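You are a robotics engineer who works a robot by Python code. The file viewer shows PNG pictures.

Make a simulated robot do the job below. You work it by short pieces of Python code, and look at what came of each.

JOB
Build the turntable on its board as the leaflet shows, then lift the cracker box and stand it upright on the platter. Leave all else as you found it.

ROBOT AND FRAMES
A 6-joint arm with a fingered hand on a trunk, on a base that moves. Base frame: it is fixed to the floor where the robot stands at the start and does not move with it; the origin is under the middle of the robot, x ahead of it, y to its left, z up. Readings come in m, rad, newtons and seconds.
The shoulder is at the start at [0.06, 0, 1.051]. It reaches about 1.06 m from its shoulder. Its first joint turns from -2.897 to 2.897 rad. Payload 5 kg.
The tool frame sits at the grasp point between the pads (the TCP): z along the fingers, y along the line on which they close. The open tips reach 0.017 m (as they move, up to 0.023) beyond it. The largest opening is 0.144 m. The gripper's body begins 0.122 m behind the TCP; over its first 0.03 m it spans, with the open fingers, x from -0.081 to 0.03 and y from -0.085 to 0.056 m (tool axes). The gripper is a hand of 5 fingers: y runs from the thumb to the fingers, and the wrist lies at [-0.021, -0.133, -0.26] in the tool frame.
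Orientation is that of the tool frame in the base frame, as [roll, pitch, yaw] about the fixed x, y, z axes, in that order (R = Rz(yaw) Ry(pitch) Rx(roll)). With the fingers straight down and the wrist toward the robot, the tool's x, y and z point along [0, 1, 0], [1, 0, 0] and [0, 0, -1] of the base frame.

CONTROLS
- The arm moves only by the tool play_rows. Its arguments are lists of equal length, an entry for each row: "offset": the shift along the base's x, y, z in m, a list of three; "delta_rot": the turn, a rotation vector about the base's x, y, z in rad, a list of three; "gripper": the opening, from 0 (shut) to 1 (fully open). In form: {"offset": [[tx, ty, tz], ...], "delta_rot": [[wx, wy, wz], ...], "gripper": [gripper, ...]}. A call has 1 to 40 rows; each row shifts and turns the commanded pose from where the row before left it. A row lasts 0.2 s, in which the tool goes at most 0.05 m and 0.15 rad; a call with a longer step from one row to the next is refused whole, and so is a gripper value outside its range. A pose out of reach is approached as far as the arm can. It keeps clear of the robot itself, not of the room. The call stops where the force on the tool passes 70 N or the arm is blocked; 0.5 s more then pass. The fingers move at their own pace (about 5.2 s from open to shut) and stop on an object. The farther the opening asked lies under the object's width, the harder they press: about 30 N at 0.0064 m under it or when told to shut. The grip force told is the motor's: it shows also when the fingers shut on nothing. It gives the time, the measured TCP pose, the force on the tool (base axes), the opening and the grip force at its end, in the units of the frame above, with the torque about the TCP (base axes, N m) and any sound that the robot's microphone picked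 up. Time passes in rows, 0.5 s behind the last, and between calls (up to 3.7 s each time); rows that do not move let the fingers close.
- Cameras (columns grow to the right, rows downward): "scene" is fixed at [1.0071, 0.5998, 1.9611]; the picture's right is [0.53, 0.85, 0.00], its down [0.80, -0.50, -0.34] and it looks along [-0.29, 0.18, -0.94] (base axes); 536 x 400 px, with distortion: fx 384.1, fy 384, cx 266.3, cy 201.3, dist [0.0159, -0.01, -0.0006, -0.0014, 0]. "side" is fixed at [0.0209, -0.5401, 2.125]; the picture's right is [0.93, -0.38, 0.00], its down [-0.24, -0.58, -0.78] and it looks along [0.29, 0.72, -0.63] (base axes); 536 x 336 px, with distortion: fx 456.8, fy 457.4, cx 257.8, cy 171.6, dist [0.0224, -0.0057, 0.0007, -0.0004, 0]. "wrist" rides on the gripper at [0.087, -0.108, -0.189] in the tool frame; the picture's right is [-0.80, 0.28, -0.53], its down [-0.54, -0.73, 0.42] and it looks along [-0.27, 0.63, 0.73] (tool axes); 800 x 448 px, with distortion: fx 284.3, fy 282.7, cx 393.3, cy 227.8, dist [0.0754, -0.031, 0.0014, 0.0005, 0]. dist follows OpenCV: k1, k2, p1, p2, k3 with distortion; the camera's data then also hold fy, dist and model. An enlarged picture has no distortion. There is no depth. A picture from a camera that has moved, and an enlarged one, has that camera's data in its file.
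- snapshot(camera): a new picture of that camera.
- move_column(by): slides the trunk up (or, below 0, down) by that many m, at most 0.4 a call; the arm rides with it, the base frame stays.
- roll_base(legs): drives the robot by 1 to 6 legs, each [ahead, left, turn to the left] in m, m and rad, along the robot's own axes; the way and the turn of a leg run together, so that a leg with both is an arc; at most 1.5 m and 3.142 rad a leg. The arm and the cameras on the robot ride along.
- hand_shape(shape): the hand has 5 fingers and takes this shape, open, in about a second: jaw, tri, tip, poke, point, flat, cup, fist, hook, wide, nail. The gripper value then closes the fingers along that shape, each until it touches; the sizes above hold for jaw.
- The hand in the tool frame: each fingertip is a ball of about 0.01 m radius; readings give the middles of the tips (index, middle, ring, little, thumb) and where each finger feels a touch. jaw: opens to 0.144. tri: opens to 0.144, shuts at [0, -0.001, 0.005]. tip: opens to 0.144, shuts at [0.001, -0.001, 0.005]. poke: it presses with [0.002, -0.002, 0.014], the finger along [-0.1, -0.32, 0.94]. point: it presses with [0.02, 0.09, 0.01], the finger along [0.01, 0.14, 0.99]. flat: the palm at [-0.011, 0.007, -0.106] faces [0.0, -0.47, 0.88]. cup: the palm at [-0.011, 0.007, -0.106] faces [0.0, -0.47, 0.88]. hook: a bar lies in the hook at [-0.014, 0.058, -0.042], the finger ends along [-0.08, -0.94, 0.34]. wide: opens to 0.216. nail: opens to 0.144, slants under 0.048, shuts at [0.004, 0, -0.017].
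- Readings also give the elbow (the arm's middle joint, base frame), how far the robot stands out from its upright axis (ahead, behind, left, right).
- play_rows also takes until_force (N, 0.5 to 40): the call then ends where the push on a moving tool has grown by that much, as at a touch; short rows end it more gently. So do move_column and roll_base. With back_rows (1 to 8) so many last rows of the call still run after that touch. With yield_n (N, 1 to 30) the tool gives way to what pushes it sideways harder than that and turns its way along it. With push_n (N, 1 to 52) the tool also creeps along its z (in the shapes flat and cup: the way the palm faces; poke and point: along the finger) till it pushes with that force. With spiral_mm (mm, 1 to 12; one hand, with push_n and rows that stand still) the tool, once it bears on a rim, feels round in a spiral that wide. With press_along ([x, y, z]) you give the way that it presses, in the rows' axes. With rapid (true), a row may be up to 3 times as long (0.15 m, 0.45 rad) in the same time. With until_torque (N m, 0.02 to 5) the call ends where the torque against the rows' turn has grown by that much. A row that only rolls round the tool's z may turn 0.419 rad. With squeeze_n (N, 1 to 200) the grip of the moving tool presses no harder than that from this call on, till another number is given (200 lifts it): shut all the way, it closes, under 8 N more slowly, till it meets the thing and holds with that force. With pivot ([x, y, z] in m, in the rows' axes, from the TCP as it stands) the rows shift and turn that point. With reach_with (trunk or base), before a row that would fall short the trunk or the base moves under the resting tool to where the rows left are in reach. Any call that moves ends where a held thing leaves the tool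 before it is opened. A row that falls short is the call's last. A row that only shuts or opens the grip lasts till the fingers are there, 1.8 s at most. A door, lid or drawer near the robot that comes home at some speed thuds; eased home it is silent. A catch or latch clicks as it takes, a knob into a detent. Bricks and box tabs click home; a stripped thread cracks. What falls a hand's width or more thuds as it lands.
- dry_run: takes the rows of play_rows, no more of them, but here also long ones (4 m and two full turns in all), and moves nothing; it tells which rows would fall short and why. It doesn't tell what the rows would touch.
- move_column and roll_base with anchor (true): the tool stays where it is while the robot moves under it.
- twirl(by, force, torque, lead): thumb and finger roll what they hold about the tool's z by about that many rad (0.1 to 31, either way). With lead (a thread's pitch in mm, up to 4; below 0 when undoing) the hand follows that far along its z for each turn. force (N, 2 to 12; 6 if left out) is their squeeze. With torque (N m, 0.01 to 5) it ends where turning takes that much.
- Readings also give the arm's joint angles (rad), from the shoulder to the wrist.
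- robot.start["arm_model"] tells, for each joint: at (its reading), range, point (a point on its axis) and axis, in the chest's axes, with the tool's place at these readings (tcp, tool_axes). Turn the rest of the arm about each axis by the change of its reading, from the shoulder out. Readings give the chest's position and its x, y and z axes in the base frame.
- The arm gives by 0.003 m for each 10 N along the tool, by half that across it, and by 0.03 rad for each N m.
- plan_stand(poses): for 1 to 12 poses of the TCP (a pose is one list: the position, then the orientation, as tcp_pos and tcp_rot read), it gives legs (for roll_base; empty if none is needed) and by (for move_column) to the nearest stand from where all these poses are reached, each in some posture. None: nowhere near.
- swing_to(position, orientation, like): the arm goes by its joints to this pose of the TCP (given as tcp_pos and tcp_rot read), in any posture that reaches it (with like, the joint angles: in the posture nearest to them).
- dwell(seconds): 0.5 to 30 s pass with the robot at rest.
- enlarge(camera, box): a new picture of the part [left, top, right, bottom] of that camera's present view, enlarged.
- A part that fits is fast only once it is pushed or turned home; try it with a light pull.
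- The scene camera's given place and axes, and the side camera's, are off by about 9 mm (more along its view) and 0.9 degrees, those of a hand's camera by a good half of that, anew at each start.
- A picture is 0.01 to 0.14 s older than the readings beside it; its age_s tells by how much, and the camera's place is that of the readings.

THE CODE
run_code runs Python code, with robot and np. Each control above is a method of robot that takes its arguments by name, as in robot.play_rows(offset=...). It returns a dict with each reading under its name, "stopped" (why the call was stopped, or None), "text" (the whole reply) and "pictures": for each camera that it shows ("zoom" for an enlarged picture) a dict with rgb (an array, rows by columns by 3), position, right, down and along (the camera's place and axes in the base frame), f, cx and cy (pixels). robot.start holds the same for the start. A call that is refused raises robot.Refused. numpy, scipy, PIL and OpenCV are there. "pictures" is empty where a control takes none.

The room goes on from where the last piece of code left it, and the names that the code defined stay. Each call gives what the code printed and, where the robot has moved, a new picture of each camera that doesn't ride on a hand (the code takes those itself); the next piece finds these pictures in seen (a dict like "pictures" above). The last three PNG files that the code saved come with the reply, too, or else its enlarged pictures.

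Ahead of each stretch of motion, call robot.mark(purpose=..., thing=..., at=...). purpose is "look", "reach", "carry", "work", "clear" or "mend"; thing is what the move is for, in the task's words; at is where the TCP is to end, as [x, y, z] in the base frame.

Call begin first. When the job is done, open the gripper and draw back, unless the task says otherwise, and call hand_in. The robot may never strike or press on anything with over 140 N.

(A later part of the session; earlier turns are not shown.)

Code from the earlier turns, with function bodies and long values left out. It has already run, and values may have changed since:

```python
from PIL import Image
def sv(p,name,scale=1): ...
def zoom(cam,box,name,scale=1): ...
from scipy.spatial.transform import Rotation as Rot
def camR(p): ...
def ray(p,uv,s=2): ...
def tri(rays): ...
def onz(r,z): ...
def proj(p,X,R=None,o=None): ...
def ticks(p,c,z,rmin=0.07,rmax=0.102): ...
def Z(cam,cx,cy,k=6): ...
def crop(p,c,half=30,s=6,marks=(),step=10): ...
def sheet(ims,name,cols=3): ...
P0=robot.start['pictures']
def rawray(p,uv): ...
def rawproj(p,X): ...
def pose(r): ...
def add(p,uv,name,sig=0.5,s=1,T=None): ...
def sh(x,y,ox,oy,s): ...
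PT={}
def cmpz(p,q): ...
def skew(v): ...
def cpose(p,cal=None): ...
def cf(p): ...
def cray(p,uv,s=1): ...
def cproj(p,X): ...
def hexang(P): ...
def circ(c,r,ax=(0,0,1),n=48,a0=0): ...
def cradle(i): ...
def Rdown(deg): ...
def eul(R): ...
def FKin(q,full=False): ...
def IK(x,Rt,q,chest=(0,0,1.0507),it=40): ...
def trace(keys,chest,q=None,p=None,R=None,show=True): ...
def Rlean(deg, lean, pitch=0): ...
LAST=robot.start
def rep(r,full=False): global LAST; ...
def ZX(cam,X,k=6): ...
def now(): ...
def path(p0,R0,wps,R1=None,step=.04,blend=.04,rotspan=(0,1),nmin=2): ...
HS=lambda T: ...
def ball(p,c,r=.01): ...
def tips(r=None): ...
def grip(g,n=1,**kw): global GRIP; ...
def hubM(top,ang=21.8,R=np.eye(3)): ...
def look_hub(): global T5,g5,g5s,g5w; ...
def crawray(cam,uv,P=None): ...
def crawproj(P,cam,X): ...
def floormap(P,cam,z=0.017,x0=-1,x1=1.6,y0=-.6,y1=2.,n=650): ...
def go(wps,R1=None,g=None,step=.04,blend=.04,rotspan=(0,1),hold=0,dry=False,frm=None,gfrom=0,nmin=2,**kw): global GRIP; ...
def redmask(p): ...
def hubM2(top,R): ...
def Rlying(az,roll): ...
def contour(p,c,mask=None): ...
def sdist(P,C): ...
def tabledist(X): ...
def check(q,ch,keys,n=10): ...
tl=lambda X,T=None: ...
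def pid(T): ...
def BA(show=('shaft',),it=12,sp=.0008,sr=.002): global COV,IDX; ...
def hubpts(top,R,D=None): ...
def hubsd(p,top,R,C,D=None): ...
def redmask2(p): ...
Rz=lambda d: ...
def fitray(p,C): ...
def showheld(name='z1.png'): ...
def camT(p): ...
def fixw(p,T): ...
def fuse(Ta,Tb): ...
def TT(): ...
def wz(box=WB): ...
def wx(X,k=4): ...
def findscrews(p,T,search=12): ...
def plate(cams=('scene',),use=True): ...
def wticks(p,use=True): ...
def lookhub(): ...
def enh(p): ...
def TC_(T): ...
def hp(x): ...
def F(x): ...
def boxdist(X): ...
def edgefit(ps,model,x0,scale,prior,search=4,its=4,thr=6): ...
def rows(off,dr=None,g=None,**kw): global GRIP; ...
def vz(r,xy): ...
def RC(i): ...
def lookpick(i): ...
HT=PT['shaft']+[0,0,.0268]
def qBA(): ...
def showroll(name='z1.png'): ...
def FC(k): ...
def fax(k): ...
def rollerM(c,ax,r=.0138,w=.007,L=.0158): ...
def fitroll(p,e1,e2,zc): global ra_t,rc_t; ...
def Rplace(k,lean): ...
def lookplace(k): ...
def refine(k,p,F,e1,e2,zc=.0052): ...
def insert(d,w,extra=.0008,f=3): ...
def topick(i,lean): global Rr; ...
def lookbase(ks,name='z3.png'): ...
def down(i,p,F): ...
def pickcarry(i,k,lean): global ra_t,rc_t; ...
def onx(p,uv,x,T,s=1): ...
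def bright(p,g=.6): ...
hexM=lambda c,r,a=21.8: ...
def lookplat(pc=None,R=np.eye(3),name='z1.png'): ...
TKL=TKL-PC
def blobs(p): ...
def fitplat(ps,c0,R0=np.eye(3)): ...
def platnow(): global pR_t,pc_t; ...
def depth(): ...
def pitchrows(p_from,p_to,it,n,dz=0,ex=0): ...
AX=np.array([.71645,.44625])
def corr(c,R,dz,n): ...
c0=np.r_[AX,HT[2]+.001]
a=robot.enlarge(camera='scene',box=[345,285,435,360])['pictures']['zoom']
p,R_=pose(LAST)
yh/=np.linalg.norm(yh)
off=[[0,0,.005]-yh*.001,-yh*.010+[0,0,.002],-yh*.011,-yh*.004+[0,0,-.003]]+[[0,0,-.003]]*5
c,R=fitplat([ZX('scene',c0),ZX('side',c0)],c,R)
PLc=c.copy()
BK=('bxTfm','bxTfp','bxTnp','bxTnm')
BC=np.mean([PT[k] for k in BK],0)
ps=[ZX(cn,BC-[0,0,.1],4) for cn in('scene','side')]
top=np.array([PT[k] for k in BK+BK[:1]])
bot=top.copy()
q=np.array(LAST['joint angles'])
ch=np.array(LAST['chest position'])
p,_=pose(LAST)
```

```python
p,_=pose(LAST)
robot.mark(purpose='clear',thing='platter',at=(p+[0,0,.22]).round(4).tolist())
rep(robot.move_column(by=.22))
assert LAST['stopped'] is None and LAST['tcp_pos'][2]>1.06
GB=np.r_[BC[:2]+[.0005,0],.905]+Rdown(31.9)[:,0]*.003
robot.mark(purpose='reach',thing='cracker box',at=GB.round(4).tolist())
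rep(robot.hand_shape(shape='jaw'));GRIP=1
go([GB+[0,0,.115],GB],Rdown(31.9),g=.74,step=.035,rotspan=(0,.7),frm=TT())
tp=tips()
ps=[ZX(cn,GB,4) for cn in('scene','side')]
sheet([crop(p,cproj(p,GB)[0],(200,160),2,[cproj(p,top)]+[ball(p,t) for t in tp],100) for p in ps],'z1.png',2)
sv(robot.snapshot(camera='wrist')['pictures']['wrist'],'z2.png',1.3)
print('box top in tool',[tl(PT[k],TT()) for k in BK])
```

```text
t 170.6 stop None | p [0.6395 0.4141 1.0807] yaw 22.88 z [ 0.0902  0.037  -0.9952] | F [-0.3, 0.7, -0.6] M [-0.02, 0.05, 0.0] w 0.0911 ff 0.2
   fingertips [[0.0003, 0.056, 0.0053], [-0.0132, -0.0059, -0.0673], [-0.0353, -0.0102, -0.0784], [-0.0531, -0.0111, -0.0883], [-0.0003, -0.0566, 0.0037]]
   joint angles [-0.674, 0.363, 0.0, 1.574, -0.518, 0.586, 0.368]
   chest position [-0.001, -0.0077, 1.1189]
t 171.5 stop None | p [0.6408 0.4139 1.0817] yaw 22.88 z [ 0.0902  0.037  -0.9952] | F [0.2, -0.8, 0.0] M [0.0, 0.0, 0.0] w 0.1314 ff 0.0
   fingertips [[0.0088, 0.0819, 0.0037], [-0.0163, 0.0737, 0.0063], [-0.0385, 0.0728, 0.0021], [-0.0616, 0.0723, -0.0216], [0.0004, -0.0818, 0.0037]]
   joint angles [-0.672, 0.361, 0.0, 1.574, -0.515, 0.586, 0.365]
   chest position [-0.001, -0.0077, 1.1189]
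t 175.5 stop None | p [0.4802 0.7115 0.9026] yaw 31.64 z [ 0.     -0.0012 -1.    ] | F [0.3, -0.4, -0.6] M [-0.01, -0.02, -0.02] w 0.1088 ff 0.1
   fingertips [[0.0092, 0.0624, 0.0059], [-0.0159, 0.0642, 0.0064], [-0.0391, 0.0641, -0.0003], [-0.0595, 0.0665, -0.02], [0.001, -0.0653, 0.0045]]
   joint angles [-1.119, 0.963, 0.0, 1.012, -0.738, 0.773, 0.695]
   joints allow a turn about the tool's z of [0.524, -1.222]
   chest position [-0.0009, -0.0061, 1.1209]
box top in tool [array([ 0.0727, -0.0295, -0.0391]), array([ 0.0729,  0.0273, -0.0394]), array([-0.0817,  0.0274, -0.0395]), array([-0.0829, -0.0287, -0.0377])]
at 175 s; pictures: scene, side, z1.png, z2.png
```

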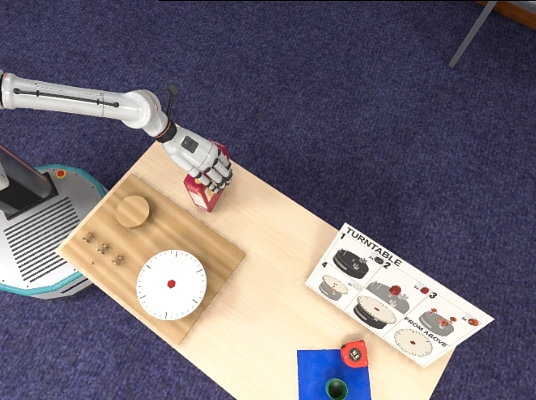

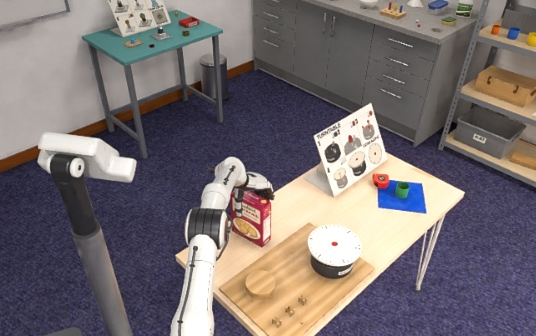

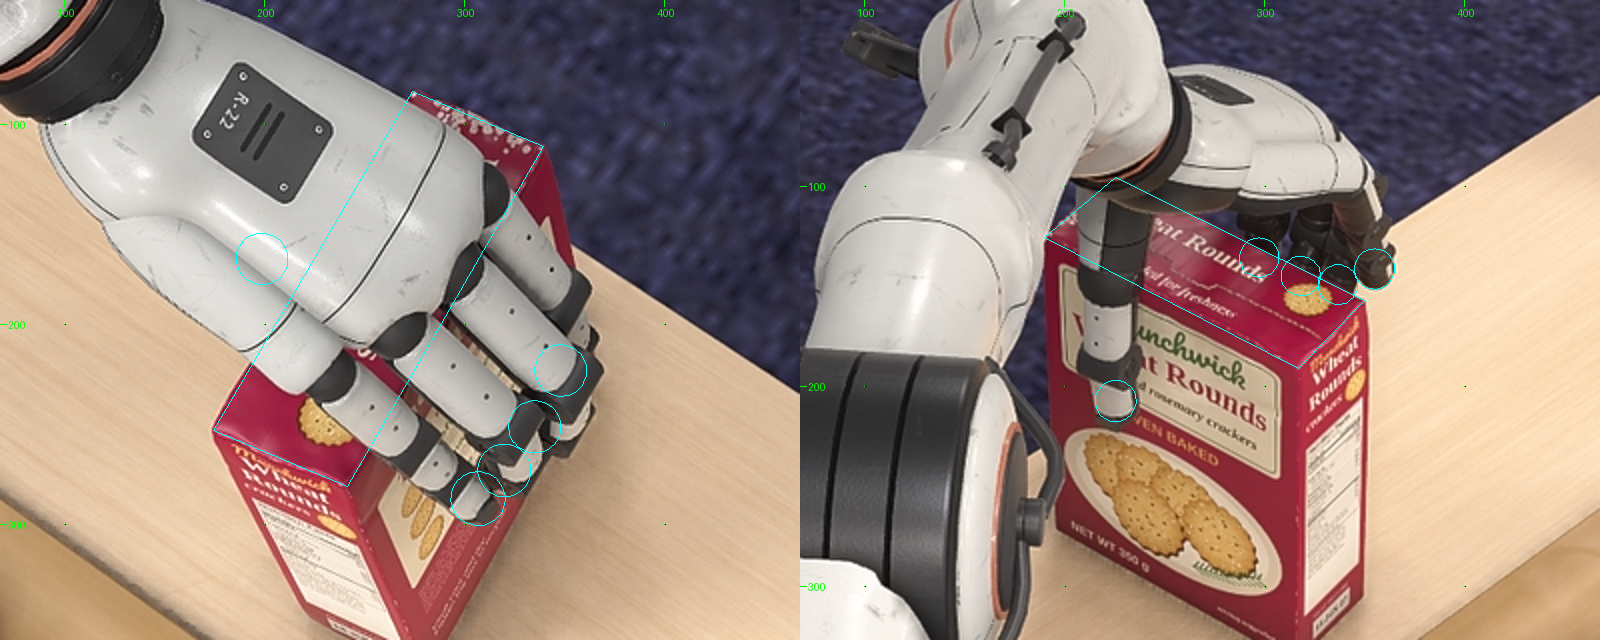

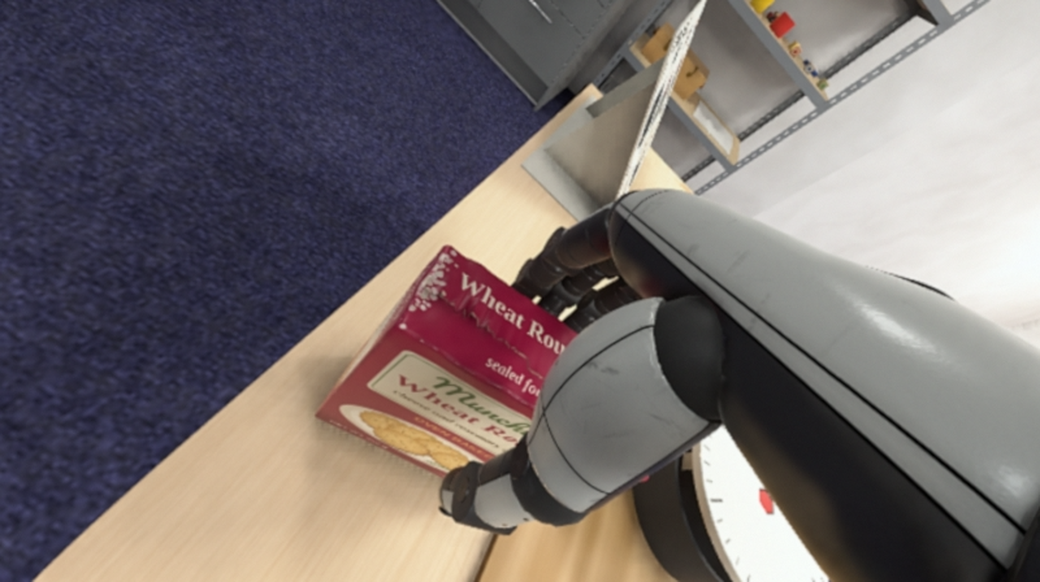

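```python
grip(0,3,squeeze_n=18)
tp=tips()
ps=[ZX(cn,GB-[0,0,.05],4) for cn in('scene','side')]
sheet([crop(p,cproj(p,GB-[0,0,.05])[0],(200,160),2,[cproj(p,top),cproj(p,bot)]+[ball(p,t) for t in tp],100) for p in ps],'z1.png',2)
W0=robot.snapshot(camera='wrist')['pictures']['wrist'];sv(W0,'z2.png',1.3)
TG=TT();BT=np.array([tl(x,TG) for x in top]);BB=np.array([tl(x,TG) for x in bot])
```

```text
t 178.3 stop None | p [0.4804 0.7118 0.9031] yaw 31.75 z [ 0.0021 -0.0022 -1.    ] | F [-1.0, 0.7, -0.8] M [-0.04, 0.01, 0.11] w 0.0522 ff 17.9
   mean force [0.35, 0.24, 0.11]
   fingertips [[0.0084, 0.0353, 0.0057], [-0.0157, 0.0344, 0.0047], [-0.0393, 0.035, 0.0003], [-0.0605, 0.0354, -0.0176], [0.0001, -0.0408, 0.0048]]
   touch [[0.0079, 0.0267, 0.0063], [-0.0155, 0.0273, 0.0059], [-0.0391, 0.0265, 0.0001], None, [0.0002, -0.0325, 0.0039]]
   joint angles [-1.119, 0.963, 0.0, 1.011, -0.737, 0.773, 0.688]
   joints allow a turn about the tool's z of [0.524, -1.222]
   chest position [-0.0009, -0.0061, 1.1209]
at 178 s; pictures: scene, side, z1.png, z2.png
```

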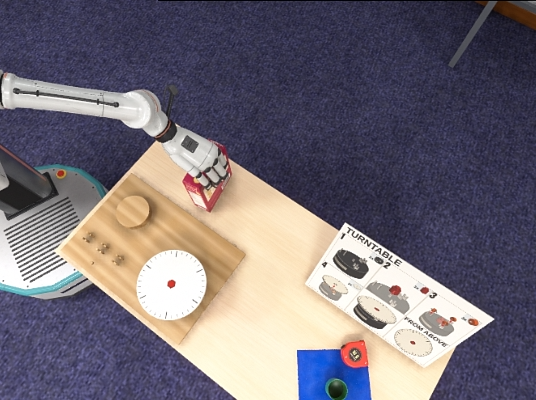

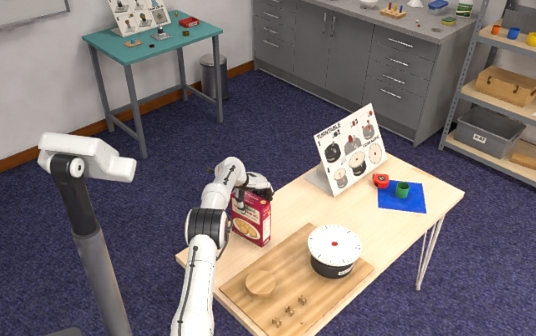

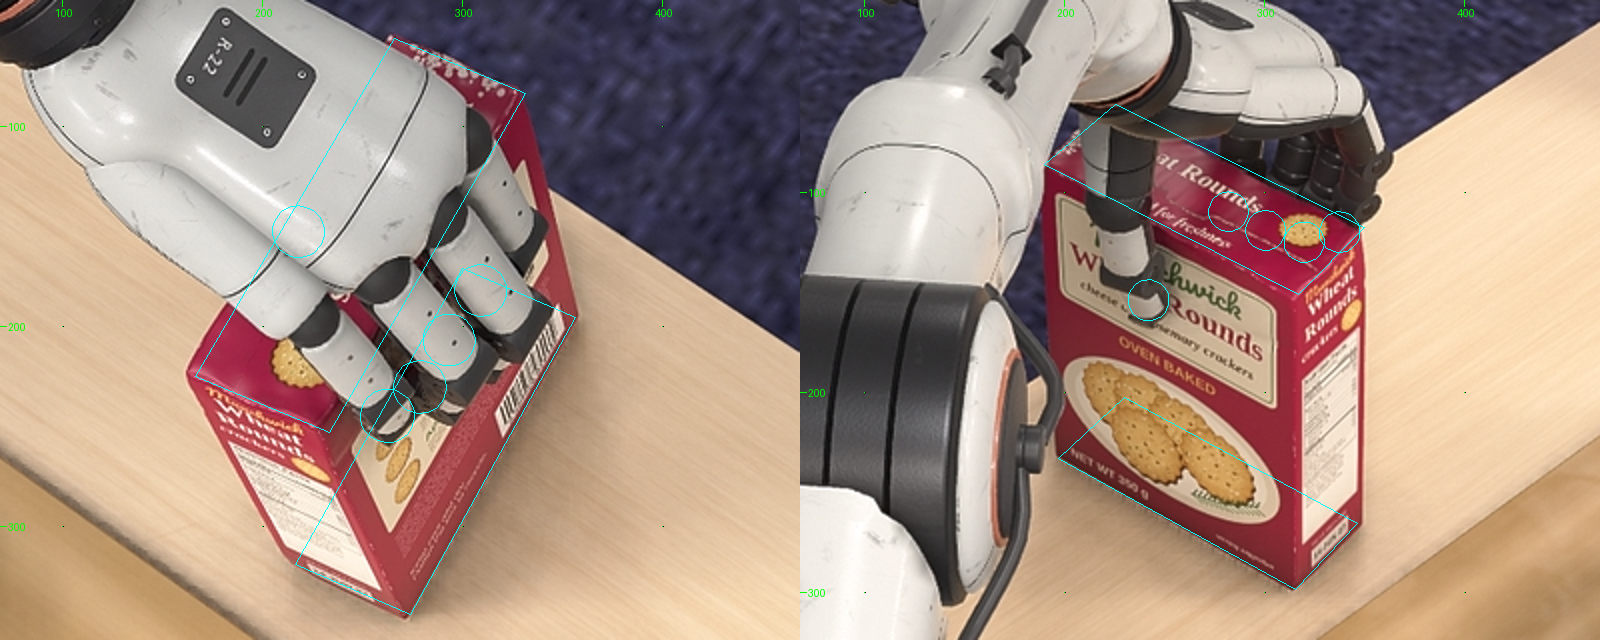

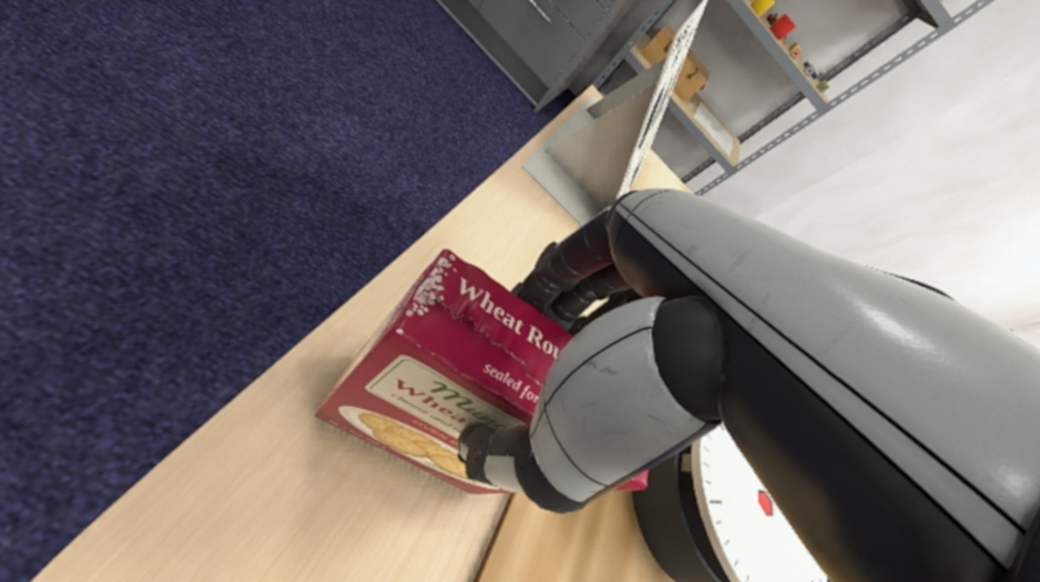

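```python
robot.mark(purpose='carry',thing='cracker box',at=[0.716,0.451,1.022])
rows([[0,0,.004],[0,0,.009],[0,0,.011],[0,0,.008]])
T=TT()
def lookbox(name='z1.png',k=4):
    T=TT();tw=T[0]+BT@T[1].T;bw=T[0]+BB@T[1].T;m=(tw[:4].mean(0)+bw[:4].mean(0))/2
    ps=[ZX(cn,m,k) for cn in('scene','side')]
    sheet([crop(p,cproj(p,m)[0],(200,160),2,[cproj(p,tw),cproj(p,bw)],100) for p in ps],name,2);return ps
ps=lookbox()
W1=robot.snapshot(camera='wrist')['pictures']['wrist']
sheet([Image.fromarray(np.uint8(w['rgb'])[170:420,220:520]).resize((750,625)) for w in(W0,W1)],'z2.png',2)
```

```text
t 179.6 stop None | p [0.4794 0.7091 0.9358] yaw 31.70 z [ 0.0019 -0.     -1.    ] | F [1.0, 0.0, -4.2] M [0.01, 0.02, 0.0] w 0.052 ff 18.1
   fingertips [[0.0084, 0.0353, 0.0057], [-0.0158, 0.0343, 0.005], [-0.0387, 0.0339, 0.0001], [-0.0607, 0.0335, -0.0176], [0.0009, -0.0413, 0.0038]]
   touch [[0.007, 0.0272, 0.0062], [-0.0159, 0.027, 0.0061], [-0.0392, 0.0259, 0.0002], [-0.061, 0.025, -0.0171], [0.0013, -0.0325, 0.0043]]
   joint angles [-1.119, 0.922, 0.0, 1.0, -0.723, 0.826, 0.639]
   joints allow a turn about the tool's z of [0.524, -1.222]
   chest position [-0.0008, -0.0059, 1.1209]
at 180 s; pictures: scene, side, z1.png, z2.png
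```

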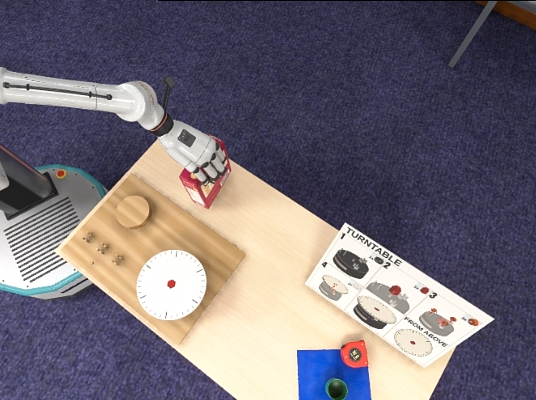

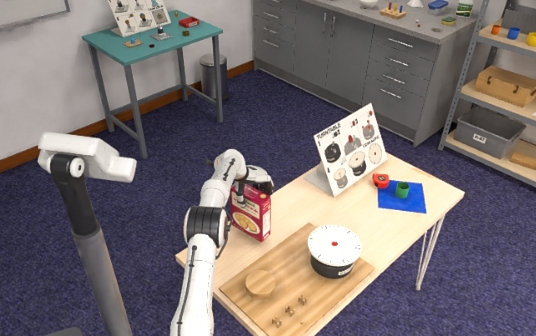

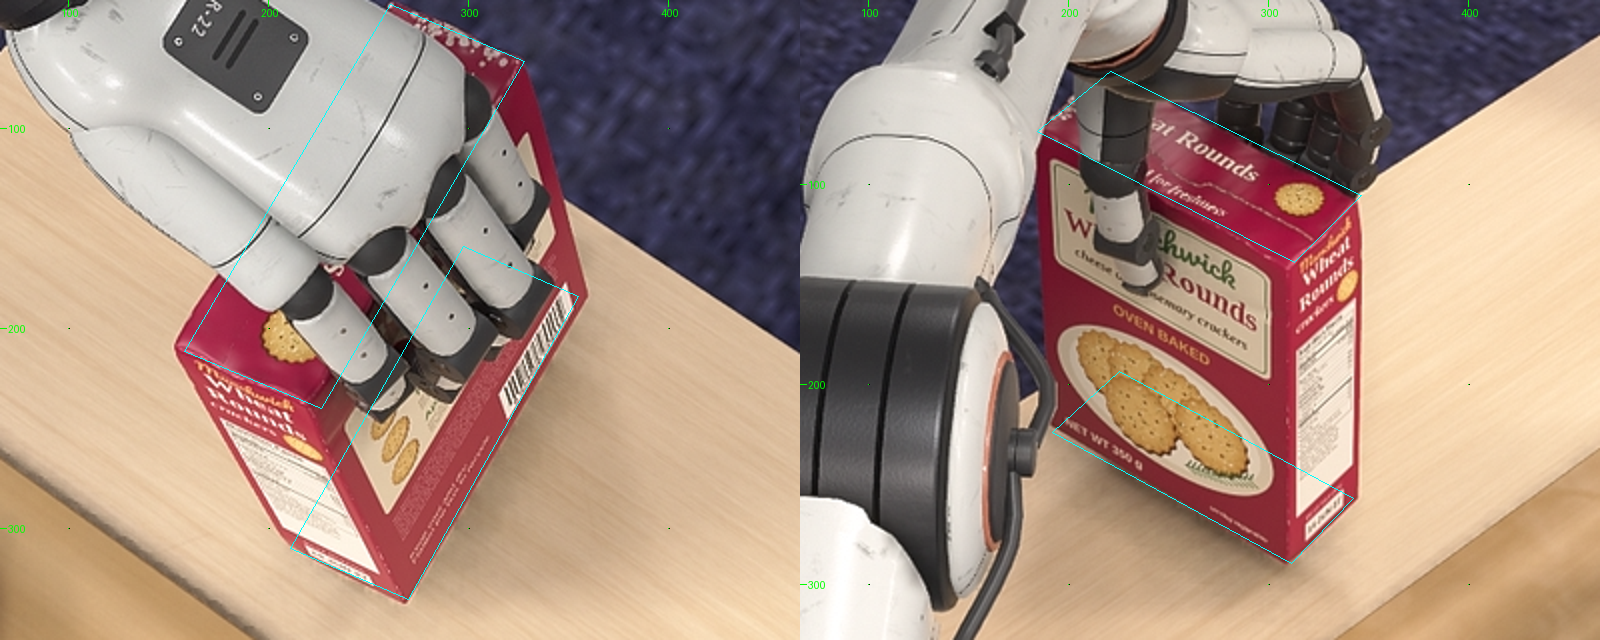

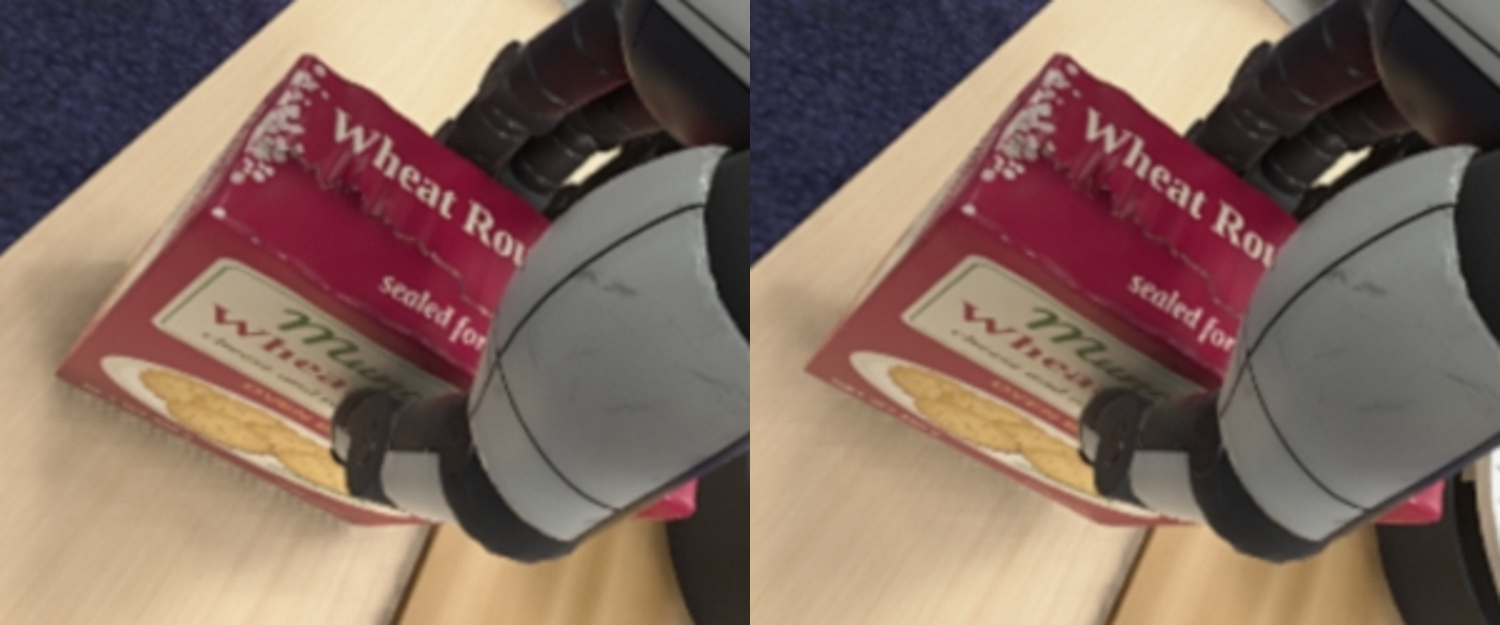

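```python
BT=BT+[0,-.003,0];BB=BB+[0,.0013,0]
Rp=Rlean(31.7,0,-1.2);bc=BB[:4].mean(0)
PB=np.r_[PLc[:2],PLc[2]]-Rp@bc;print(PB)
robot.mark(purpose='carry',thing='cracker box',at=PB.round(4).tolist())
T=TT();d=PB-T[0];d[2]=0;d/=np.linalg.norm(d)
w1=T[0]+d*.07;w1[2]=PB[2]+.04
go([w1,PB+[0,0,.04],PB+[0,0,.008]],Rp,step=.025,frm=T)
ps=lookbox()
T=TT();print('bottom',T[0]+BB[:4]@T[1].T, 'centre',T[0]+T[1]@bc)
W1=robot.snapshot(camera='wrist')['pictures']['wrist']
sheet([Image.fromarray(np.uint8(w['rgb'])[170:420,220:520]).resize((750,625)) for w in(W0,W1)],'z2.png',2)
```

```text
[0.7176 0.4523 1.0219]
t 184.1 stop None | p [0.7176 0.4524 1.0312] yaw 31.86 z [-0.0128 -0.0127 -0.9998] | F [0.9, 0.2, -4.6] M [0.01, 0.03, 0.0] w 0.0496 ff 18.1
   fingertips [[0.0078, 0.034, 0.0063], [-0.0158, 0.0343, 0.005], [-0.0387, 0.0339, 0.0001], [-0.0607, 0.0335, -0.0176], [0.0, -0.0404, 0.0057]]
   touch [[0.0071, 0.0269, 0.0065], [-0.016, 0.0261, 0.0064], [-0.0388, 0.0261, 0.0007], [-0.0612, 0.0249, -0.0163], [0.0, -0.0334, 0.0041]]
   joint angles [-0.606, 0.735, 0.0, 1.082, -0.246, 0.812, -0.159]
   joints allow a turn about the tool's z of [1.047, -0.873]
   chest position [0.0002, -0.0074, 1.1211]
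bottom [[0.6533 0.4972 0.8624]
 [0.7015 0.5272 0.8614]
 [0.7828 0.3957 0.8616]
 [0.7358 0.3652 0.8627]] centre [0.7184 0.4463 0.862 ]
at 184 s; pictures: scene, side, z1.png, z2.png
```

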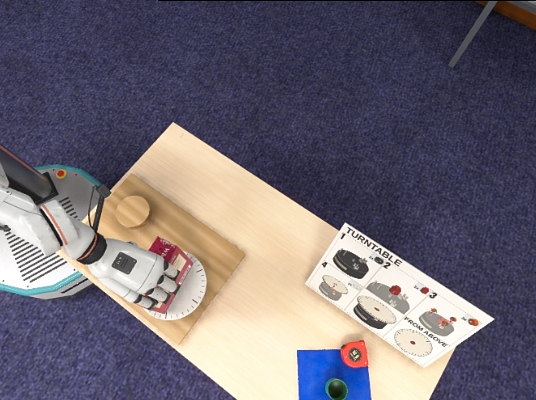

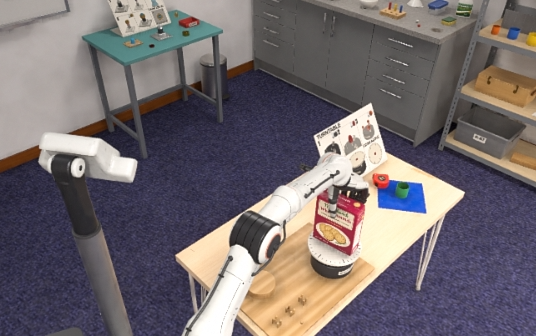

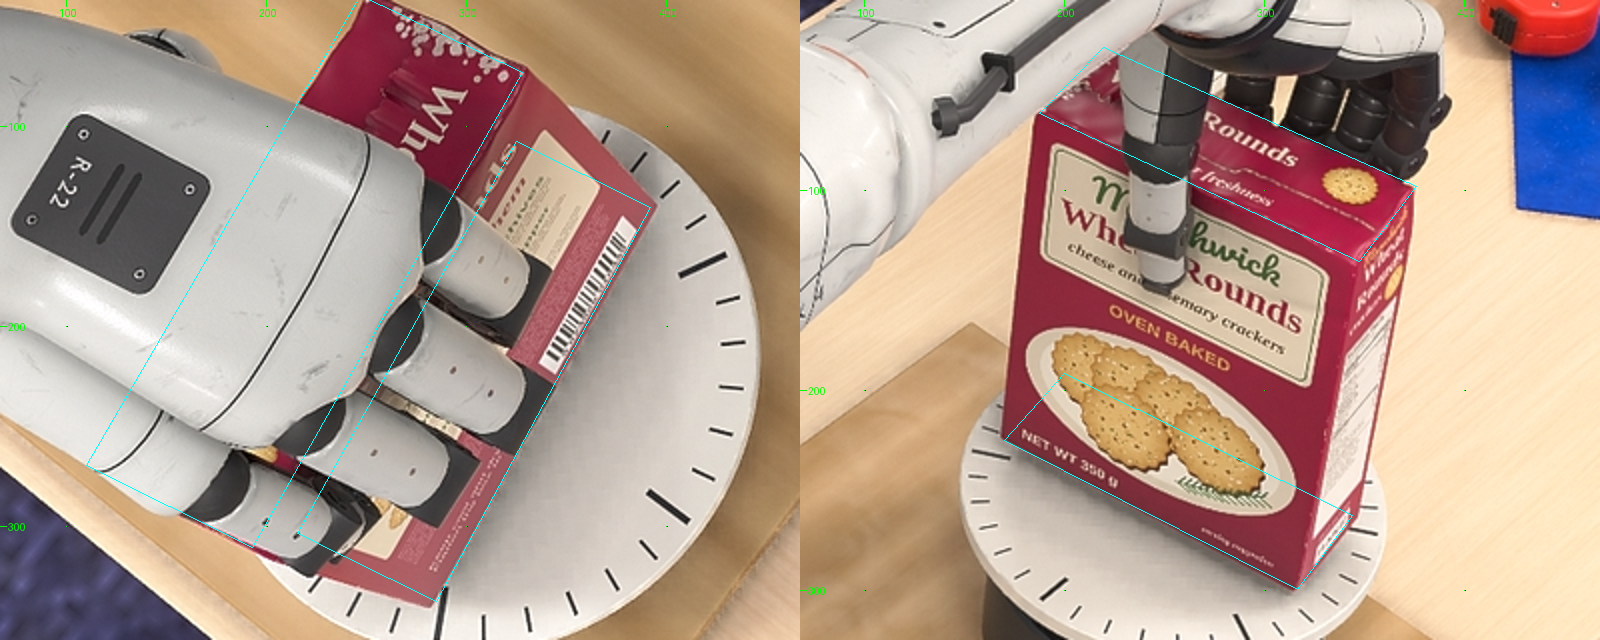

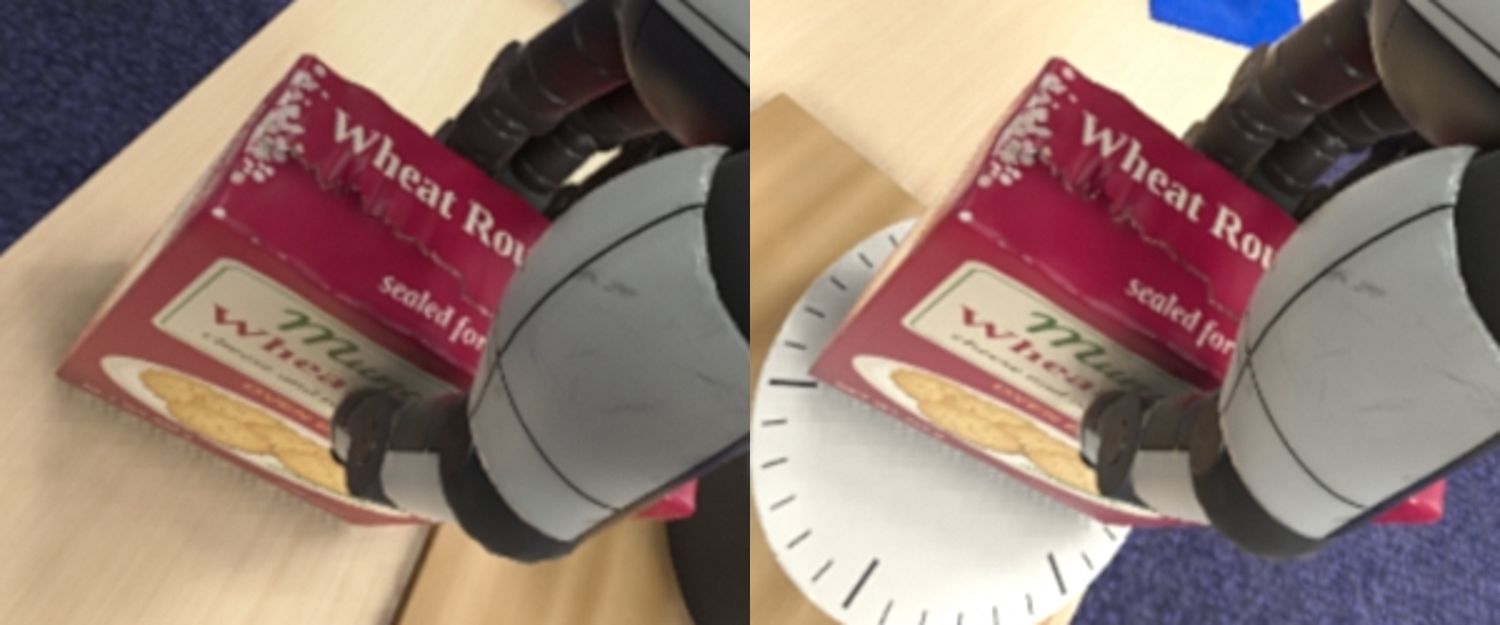

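```python
rows([[-.001,0,-.003]]*2+[[0,0,-.002]]*5,until_force=4.5)
ps=lookbox()
T=TT();print('centre',T[0]+T[1]@bc)
```

```text
t 186.0 stop stopped in row 7: the force on the tool changed by as much as was asked; the commanded pose now lies on the row's line, as far along as the tool got | p [0.7161 0.4539 1.0203] yaw 31.86 z [-0.0128 -0.0127 -0.9998] | F [-0.6, 1.5, -3.5] M [0.0, -0.04, -0.01] w 0.0494 ff 18.5
   fingertips [[0.0078, 0.034, 0.0063], [-0.0154, 0.0338, 0.0056], [-0.0387, 0.0339, 0.0001], [-0.0609, 0.0322, -0.017], [0.0, -0.0404, 0.0057]]
   touch [[0.0078, 0.0269, 0.0052], [-0.0152, 0.0259, 0.0063], [-0.0396, 0.0266, -0.0002], [-0.0612, 0.0251, -0.0169], [-0.0004, -0.0325, 0.0044]]
   joint angles [-0.607, 0.737, 0.0, 1.103, -0.243, 0.784, -0.147]
   joints allow a turn about the tool's z of [1.047, -0.873]
   chest position [0.0, -0.0075, 1.121]
   stopped in row 7 the force on the tool changed by as much as was asked; the commanded pose now lies on the row's line, as far along as the tool got
centre [0.716  0.4468 0.8515]
at 186 s; pictures: scene, side, z1.png
```

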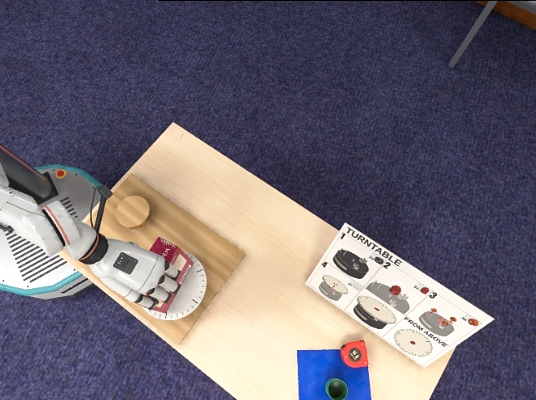

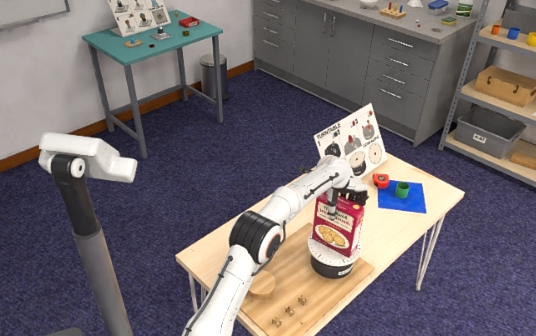

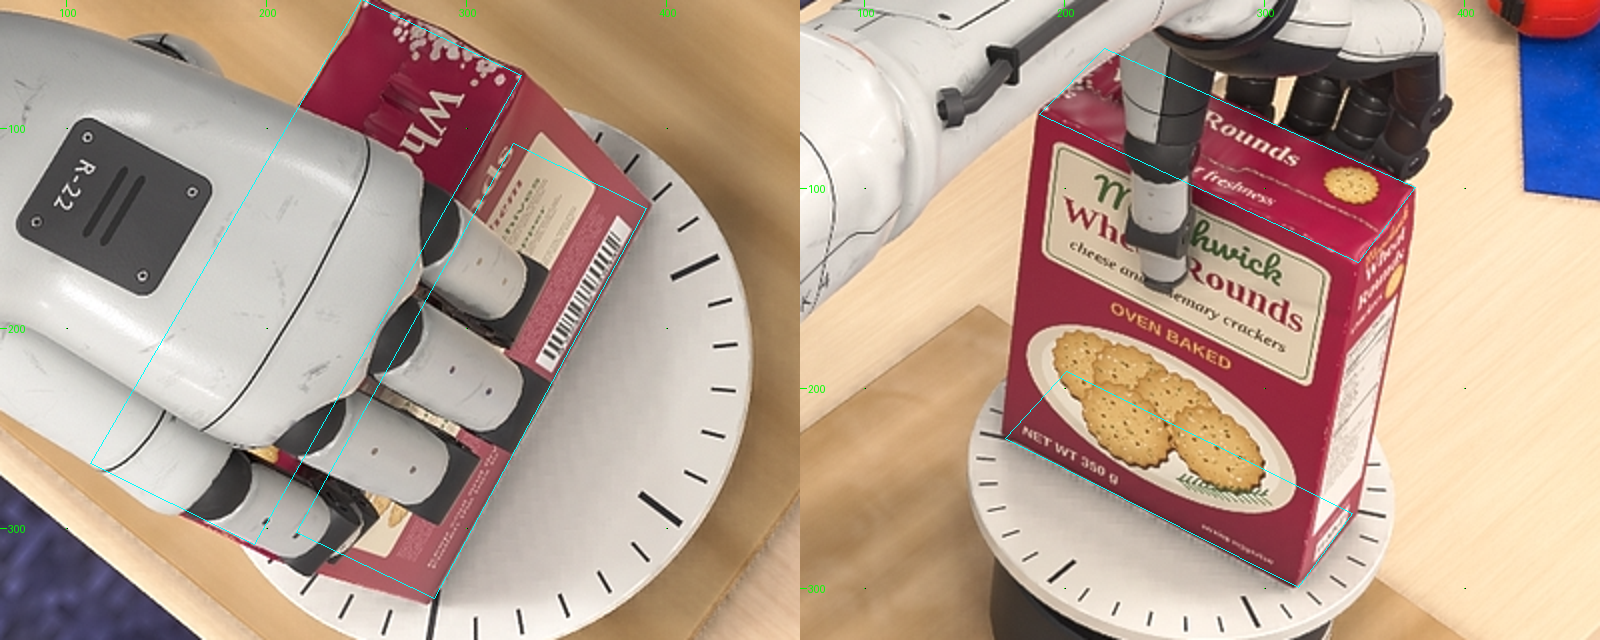

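```python
p,_=pose(LAST);END=p+[-.2,-.1,.115]
robot.mark(purpose='clear',thing='cracker box',at=END.round(4).tolist())
rows([[0,0,-.001],[0,0,0]],g=[0,1])
assert LAST['grip_width']>.09 and not any(t is not None for t in (LAST.get('touch') or []))
go([p+[0,0,.115],END],None,step=.035)
ps=[ZX(cn,PLc+[0,0,.06],3.3) for cn in('scene','side')]
sheet([Image.fromarray(np.uint8(a['rgb'])).resize((804,int(a['rgb'].shape[0]*1.5))) for a in ps],'z1.png',2)
sv(robot.snapshot(camera='wrist')['pictures']['wrist'],'z2.png',1.3)
c,R=fitplat([ZX('scene',PLc),ZX('side',PLc)],PLc,Rz(.8));print(c,np.degrees(Rot.from_matrix(R).as_rotvec()).round(2))
```

```text
t 188.5 stop None | p [0.7164 0.453  1.0202] yaw 31.75 z [-0.0123 -0.0135 -0.9998] | F [-0.5, -0.1, -0.8] M [-0.02, 0.0, 0.02] w 0.1365 ff 0.1
   fingertips [[0.0089, 0.0811, 0.0042], [-0.0163, 0.0825, 0.0068], [-0.0387, 0.0828, 0.0012], [-0.0603, 0.0789, -0.0258], [0.0006, -0.0823, 0.0024]]
   joint angles [-0.609, 0.735, 0.0, 1.108, -0.243, 0.778, -0.143]
   joints allow a turn about the tool's z of [1.047, -0.873]
   chest position [-0.0002, -0.0076, 1.1211]
t 191.6 stop None | p [0.517  0.3548 1.1341] yaw 31.92 z [-0.012  -0.0122 -0.9999] | F [-0.4, 0.8, 0.1] M [0.0, 0.01, 0.0] w 0.1365 ff 0.0
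   fingertips [[0.0089, 0.0811, 0.0042], [-0.0163, 0.0825, 0.0068], [-0.0393, 0.0818, 0.0006], [-0.0603, 0.0789, -0.0258], [0.0006, -0.0823, 0.0024]]
   joint angles [-0.675, 0.024, 0.0, 1.826, -0.307, 0.775, -0.037]
   joints allow a turn about the tool's z of [2.094, -2.094]
   chest position [-0.0015, -0.009, 1.1216]
ticks [13, 18] rms 0.15
[0.7169 0.4464 0.8529] [ 0.05 -0.01  0.8 ]
at 193 s; pictures: scene, side, z1.png, z2.png
```

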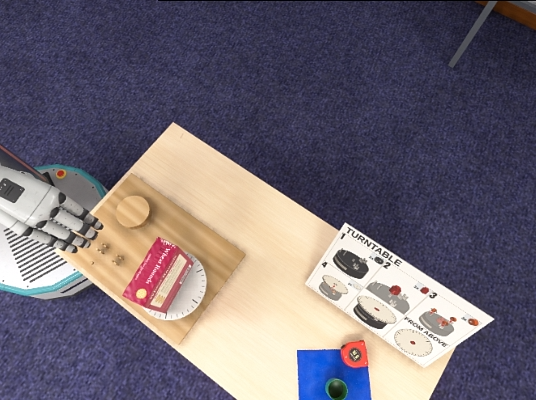

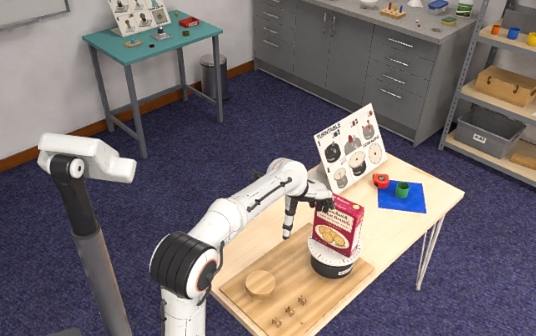

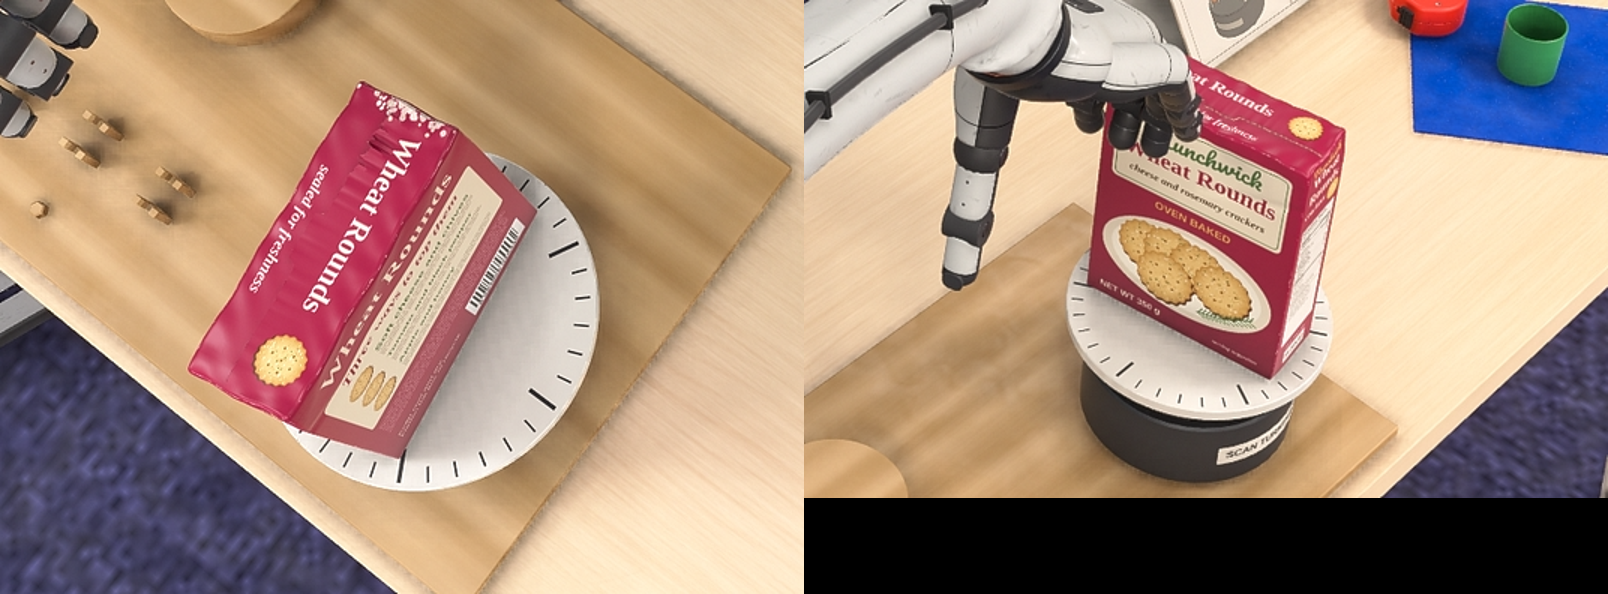

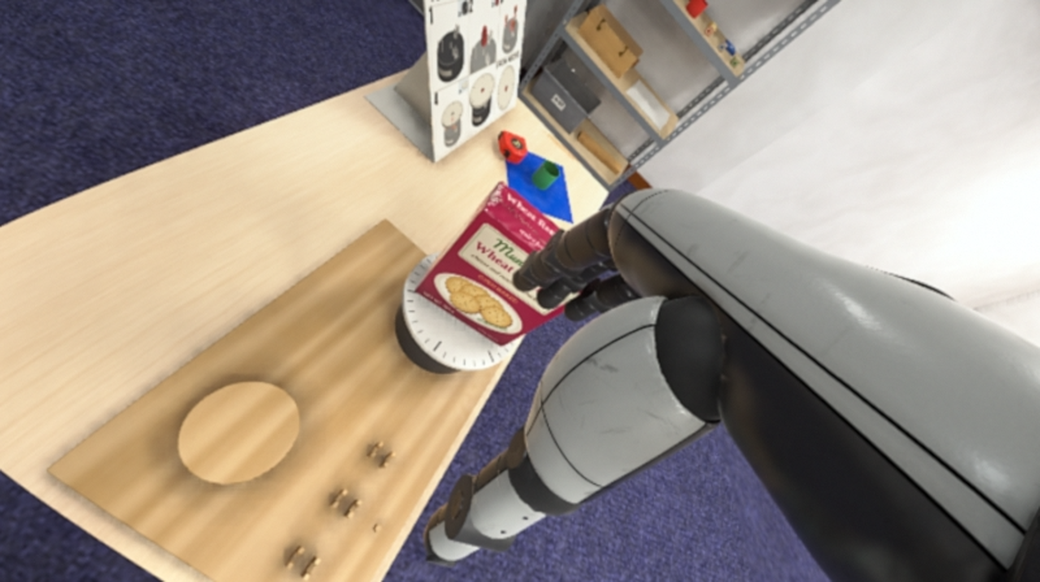

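```python
ims=[]
for cn in('scene','side'):
    a=np.uint8(P0[cn]['rgb']);b=np.uint8(robot.snapshot(camera=cn)['pictures'][cn]['rgb'])
    ims+=[Image.fromarray(x) for x in(a,b,np.uint8(np.clip(np.abs(a.astype(int)-b)*2,0,255)))]
sheet(ims,'z1.png',3)
d=np.r_[PLc[:2]-BC[:2],PLc[2]-.734]
ps=[ZX(cn,PLc+[0,0,.1],3.6) for cn in('scene','side')]
sheet([crop(p,cproj(p,PLc+[0,0,.1])[0],(200,160),2,[cproj(p,top+d),cproj(p,bot+d)],100) for p in ps],'z2.png',2)
```

```text
at 196 s; pictures: z1.png, z2.png
```

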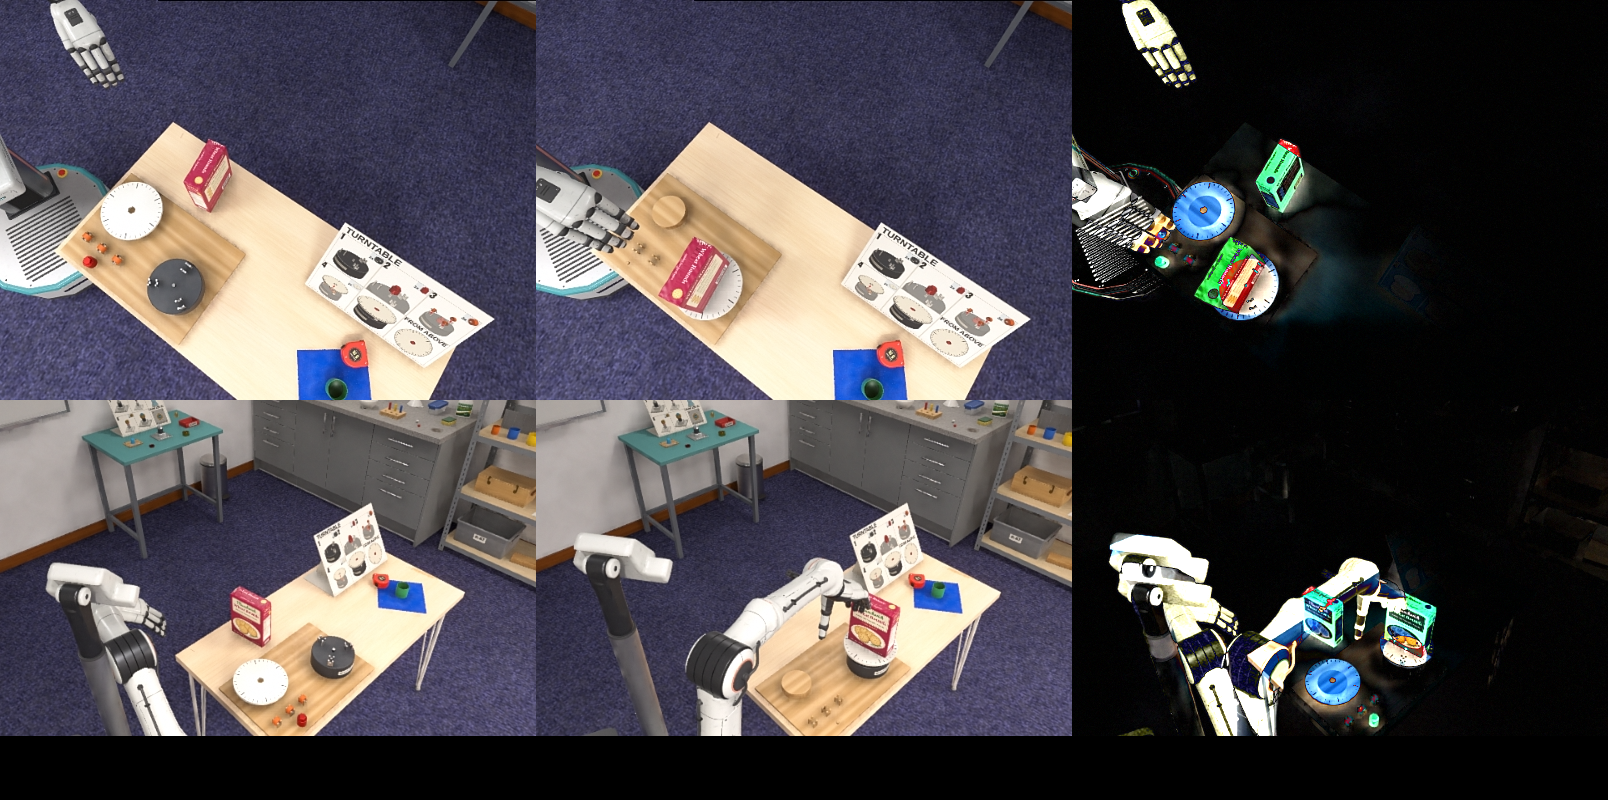

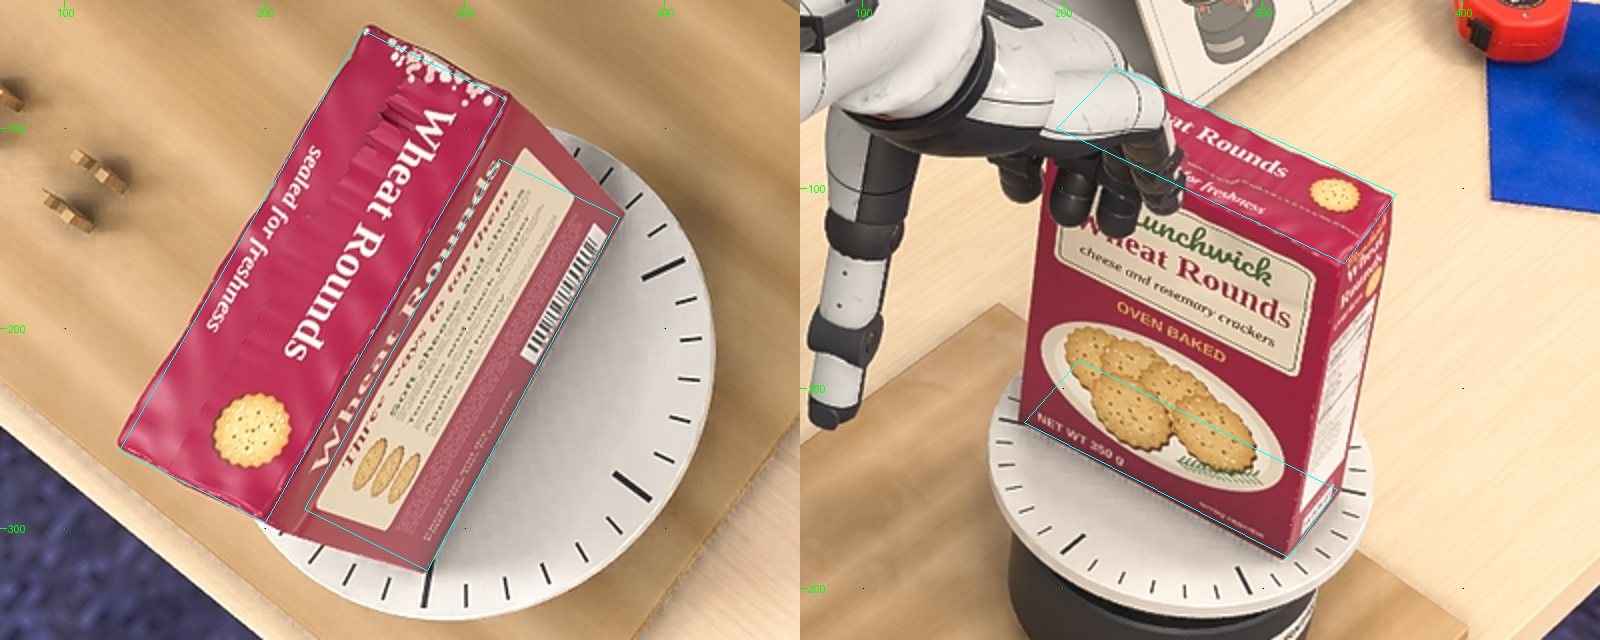

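Request:
hand_in()

```text
Handed in.
```

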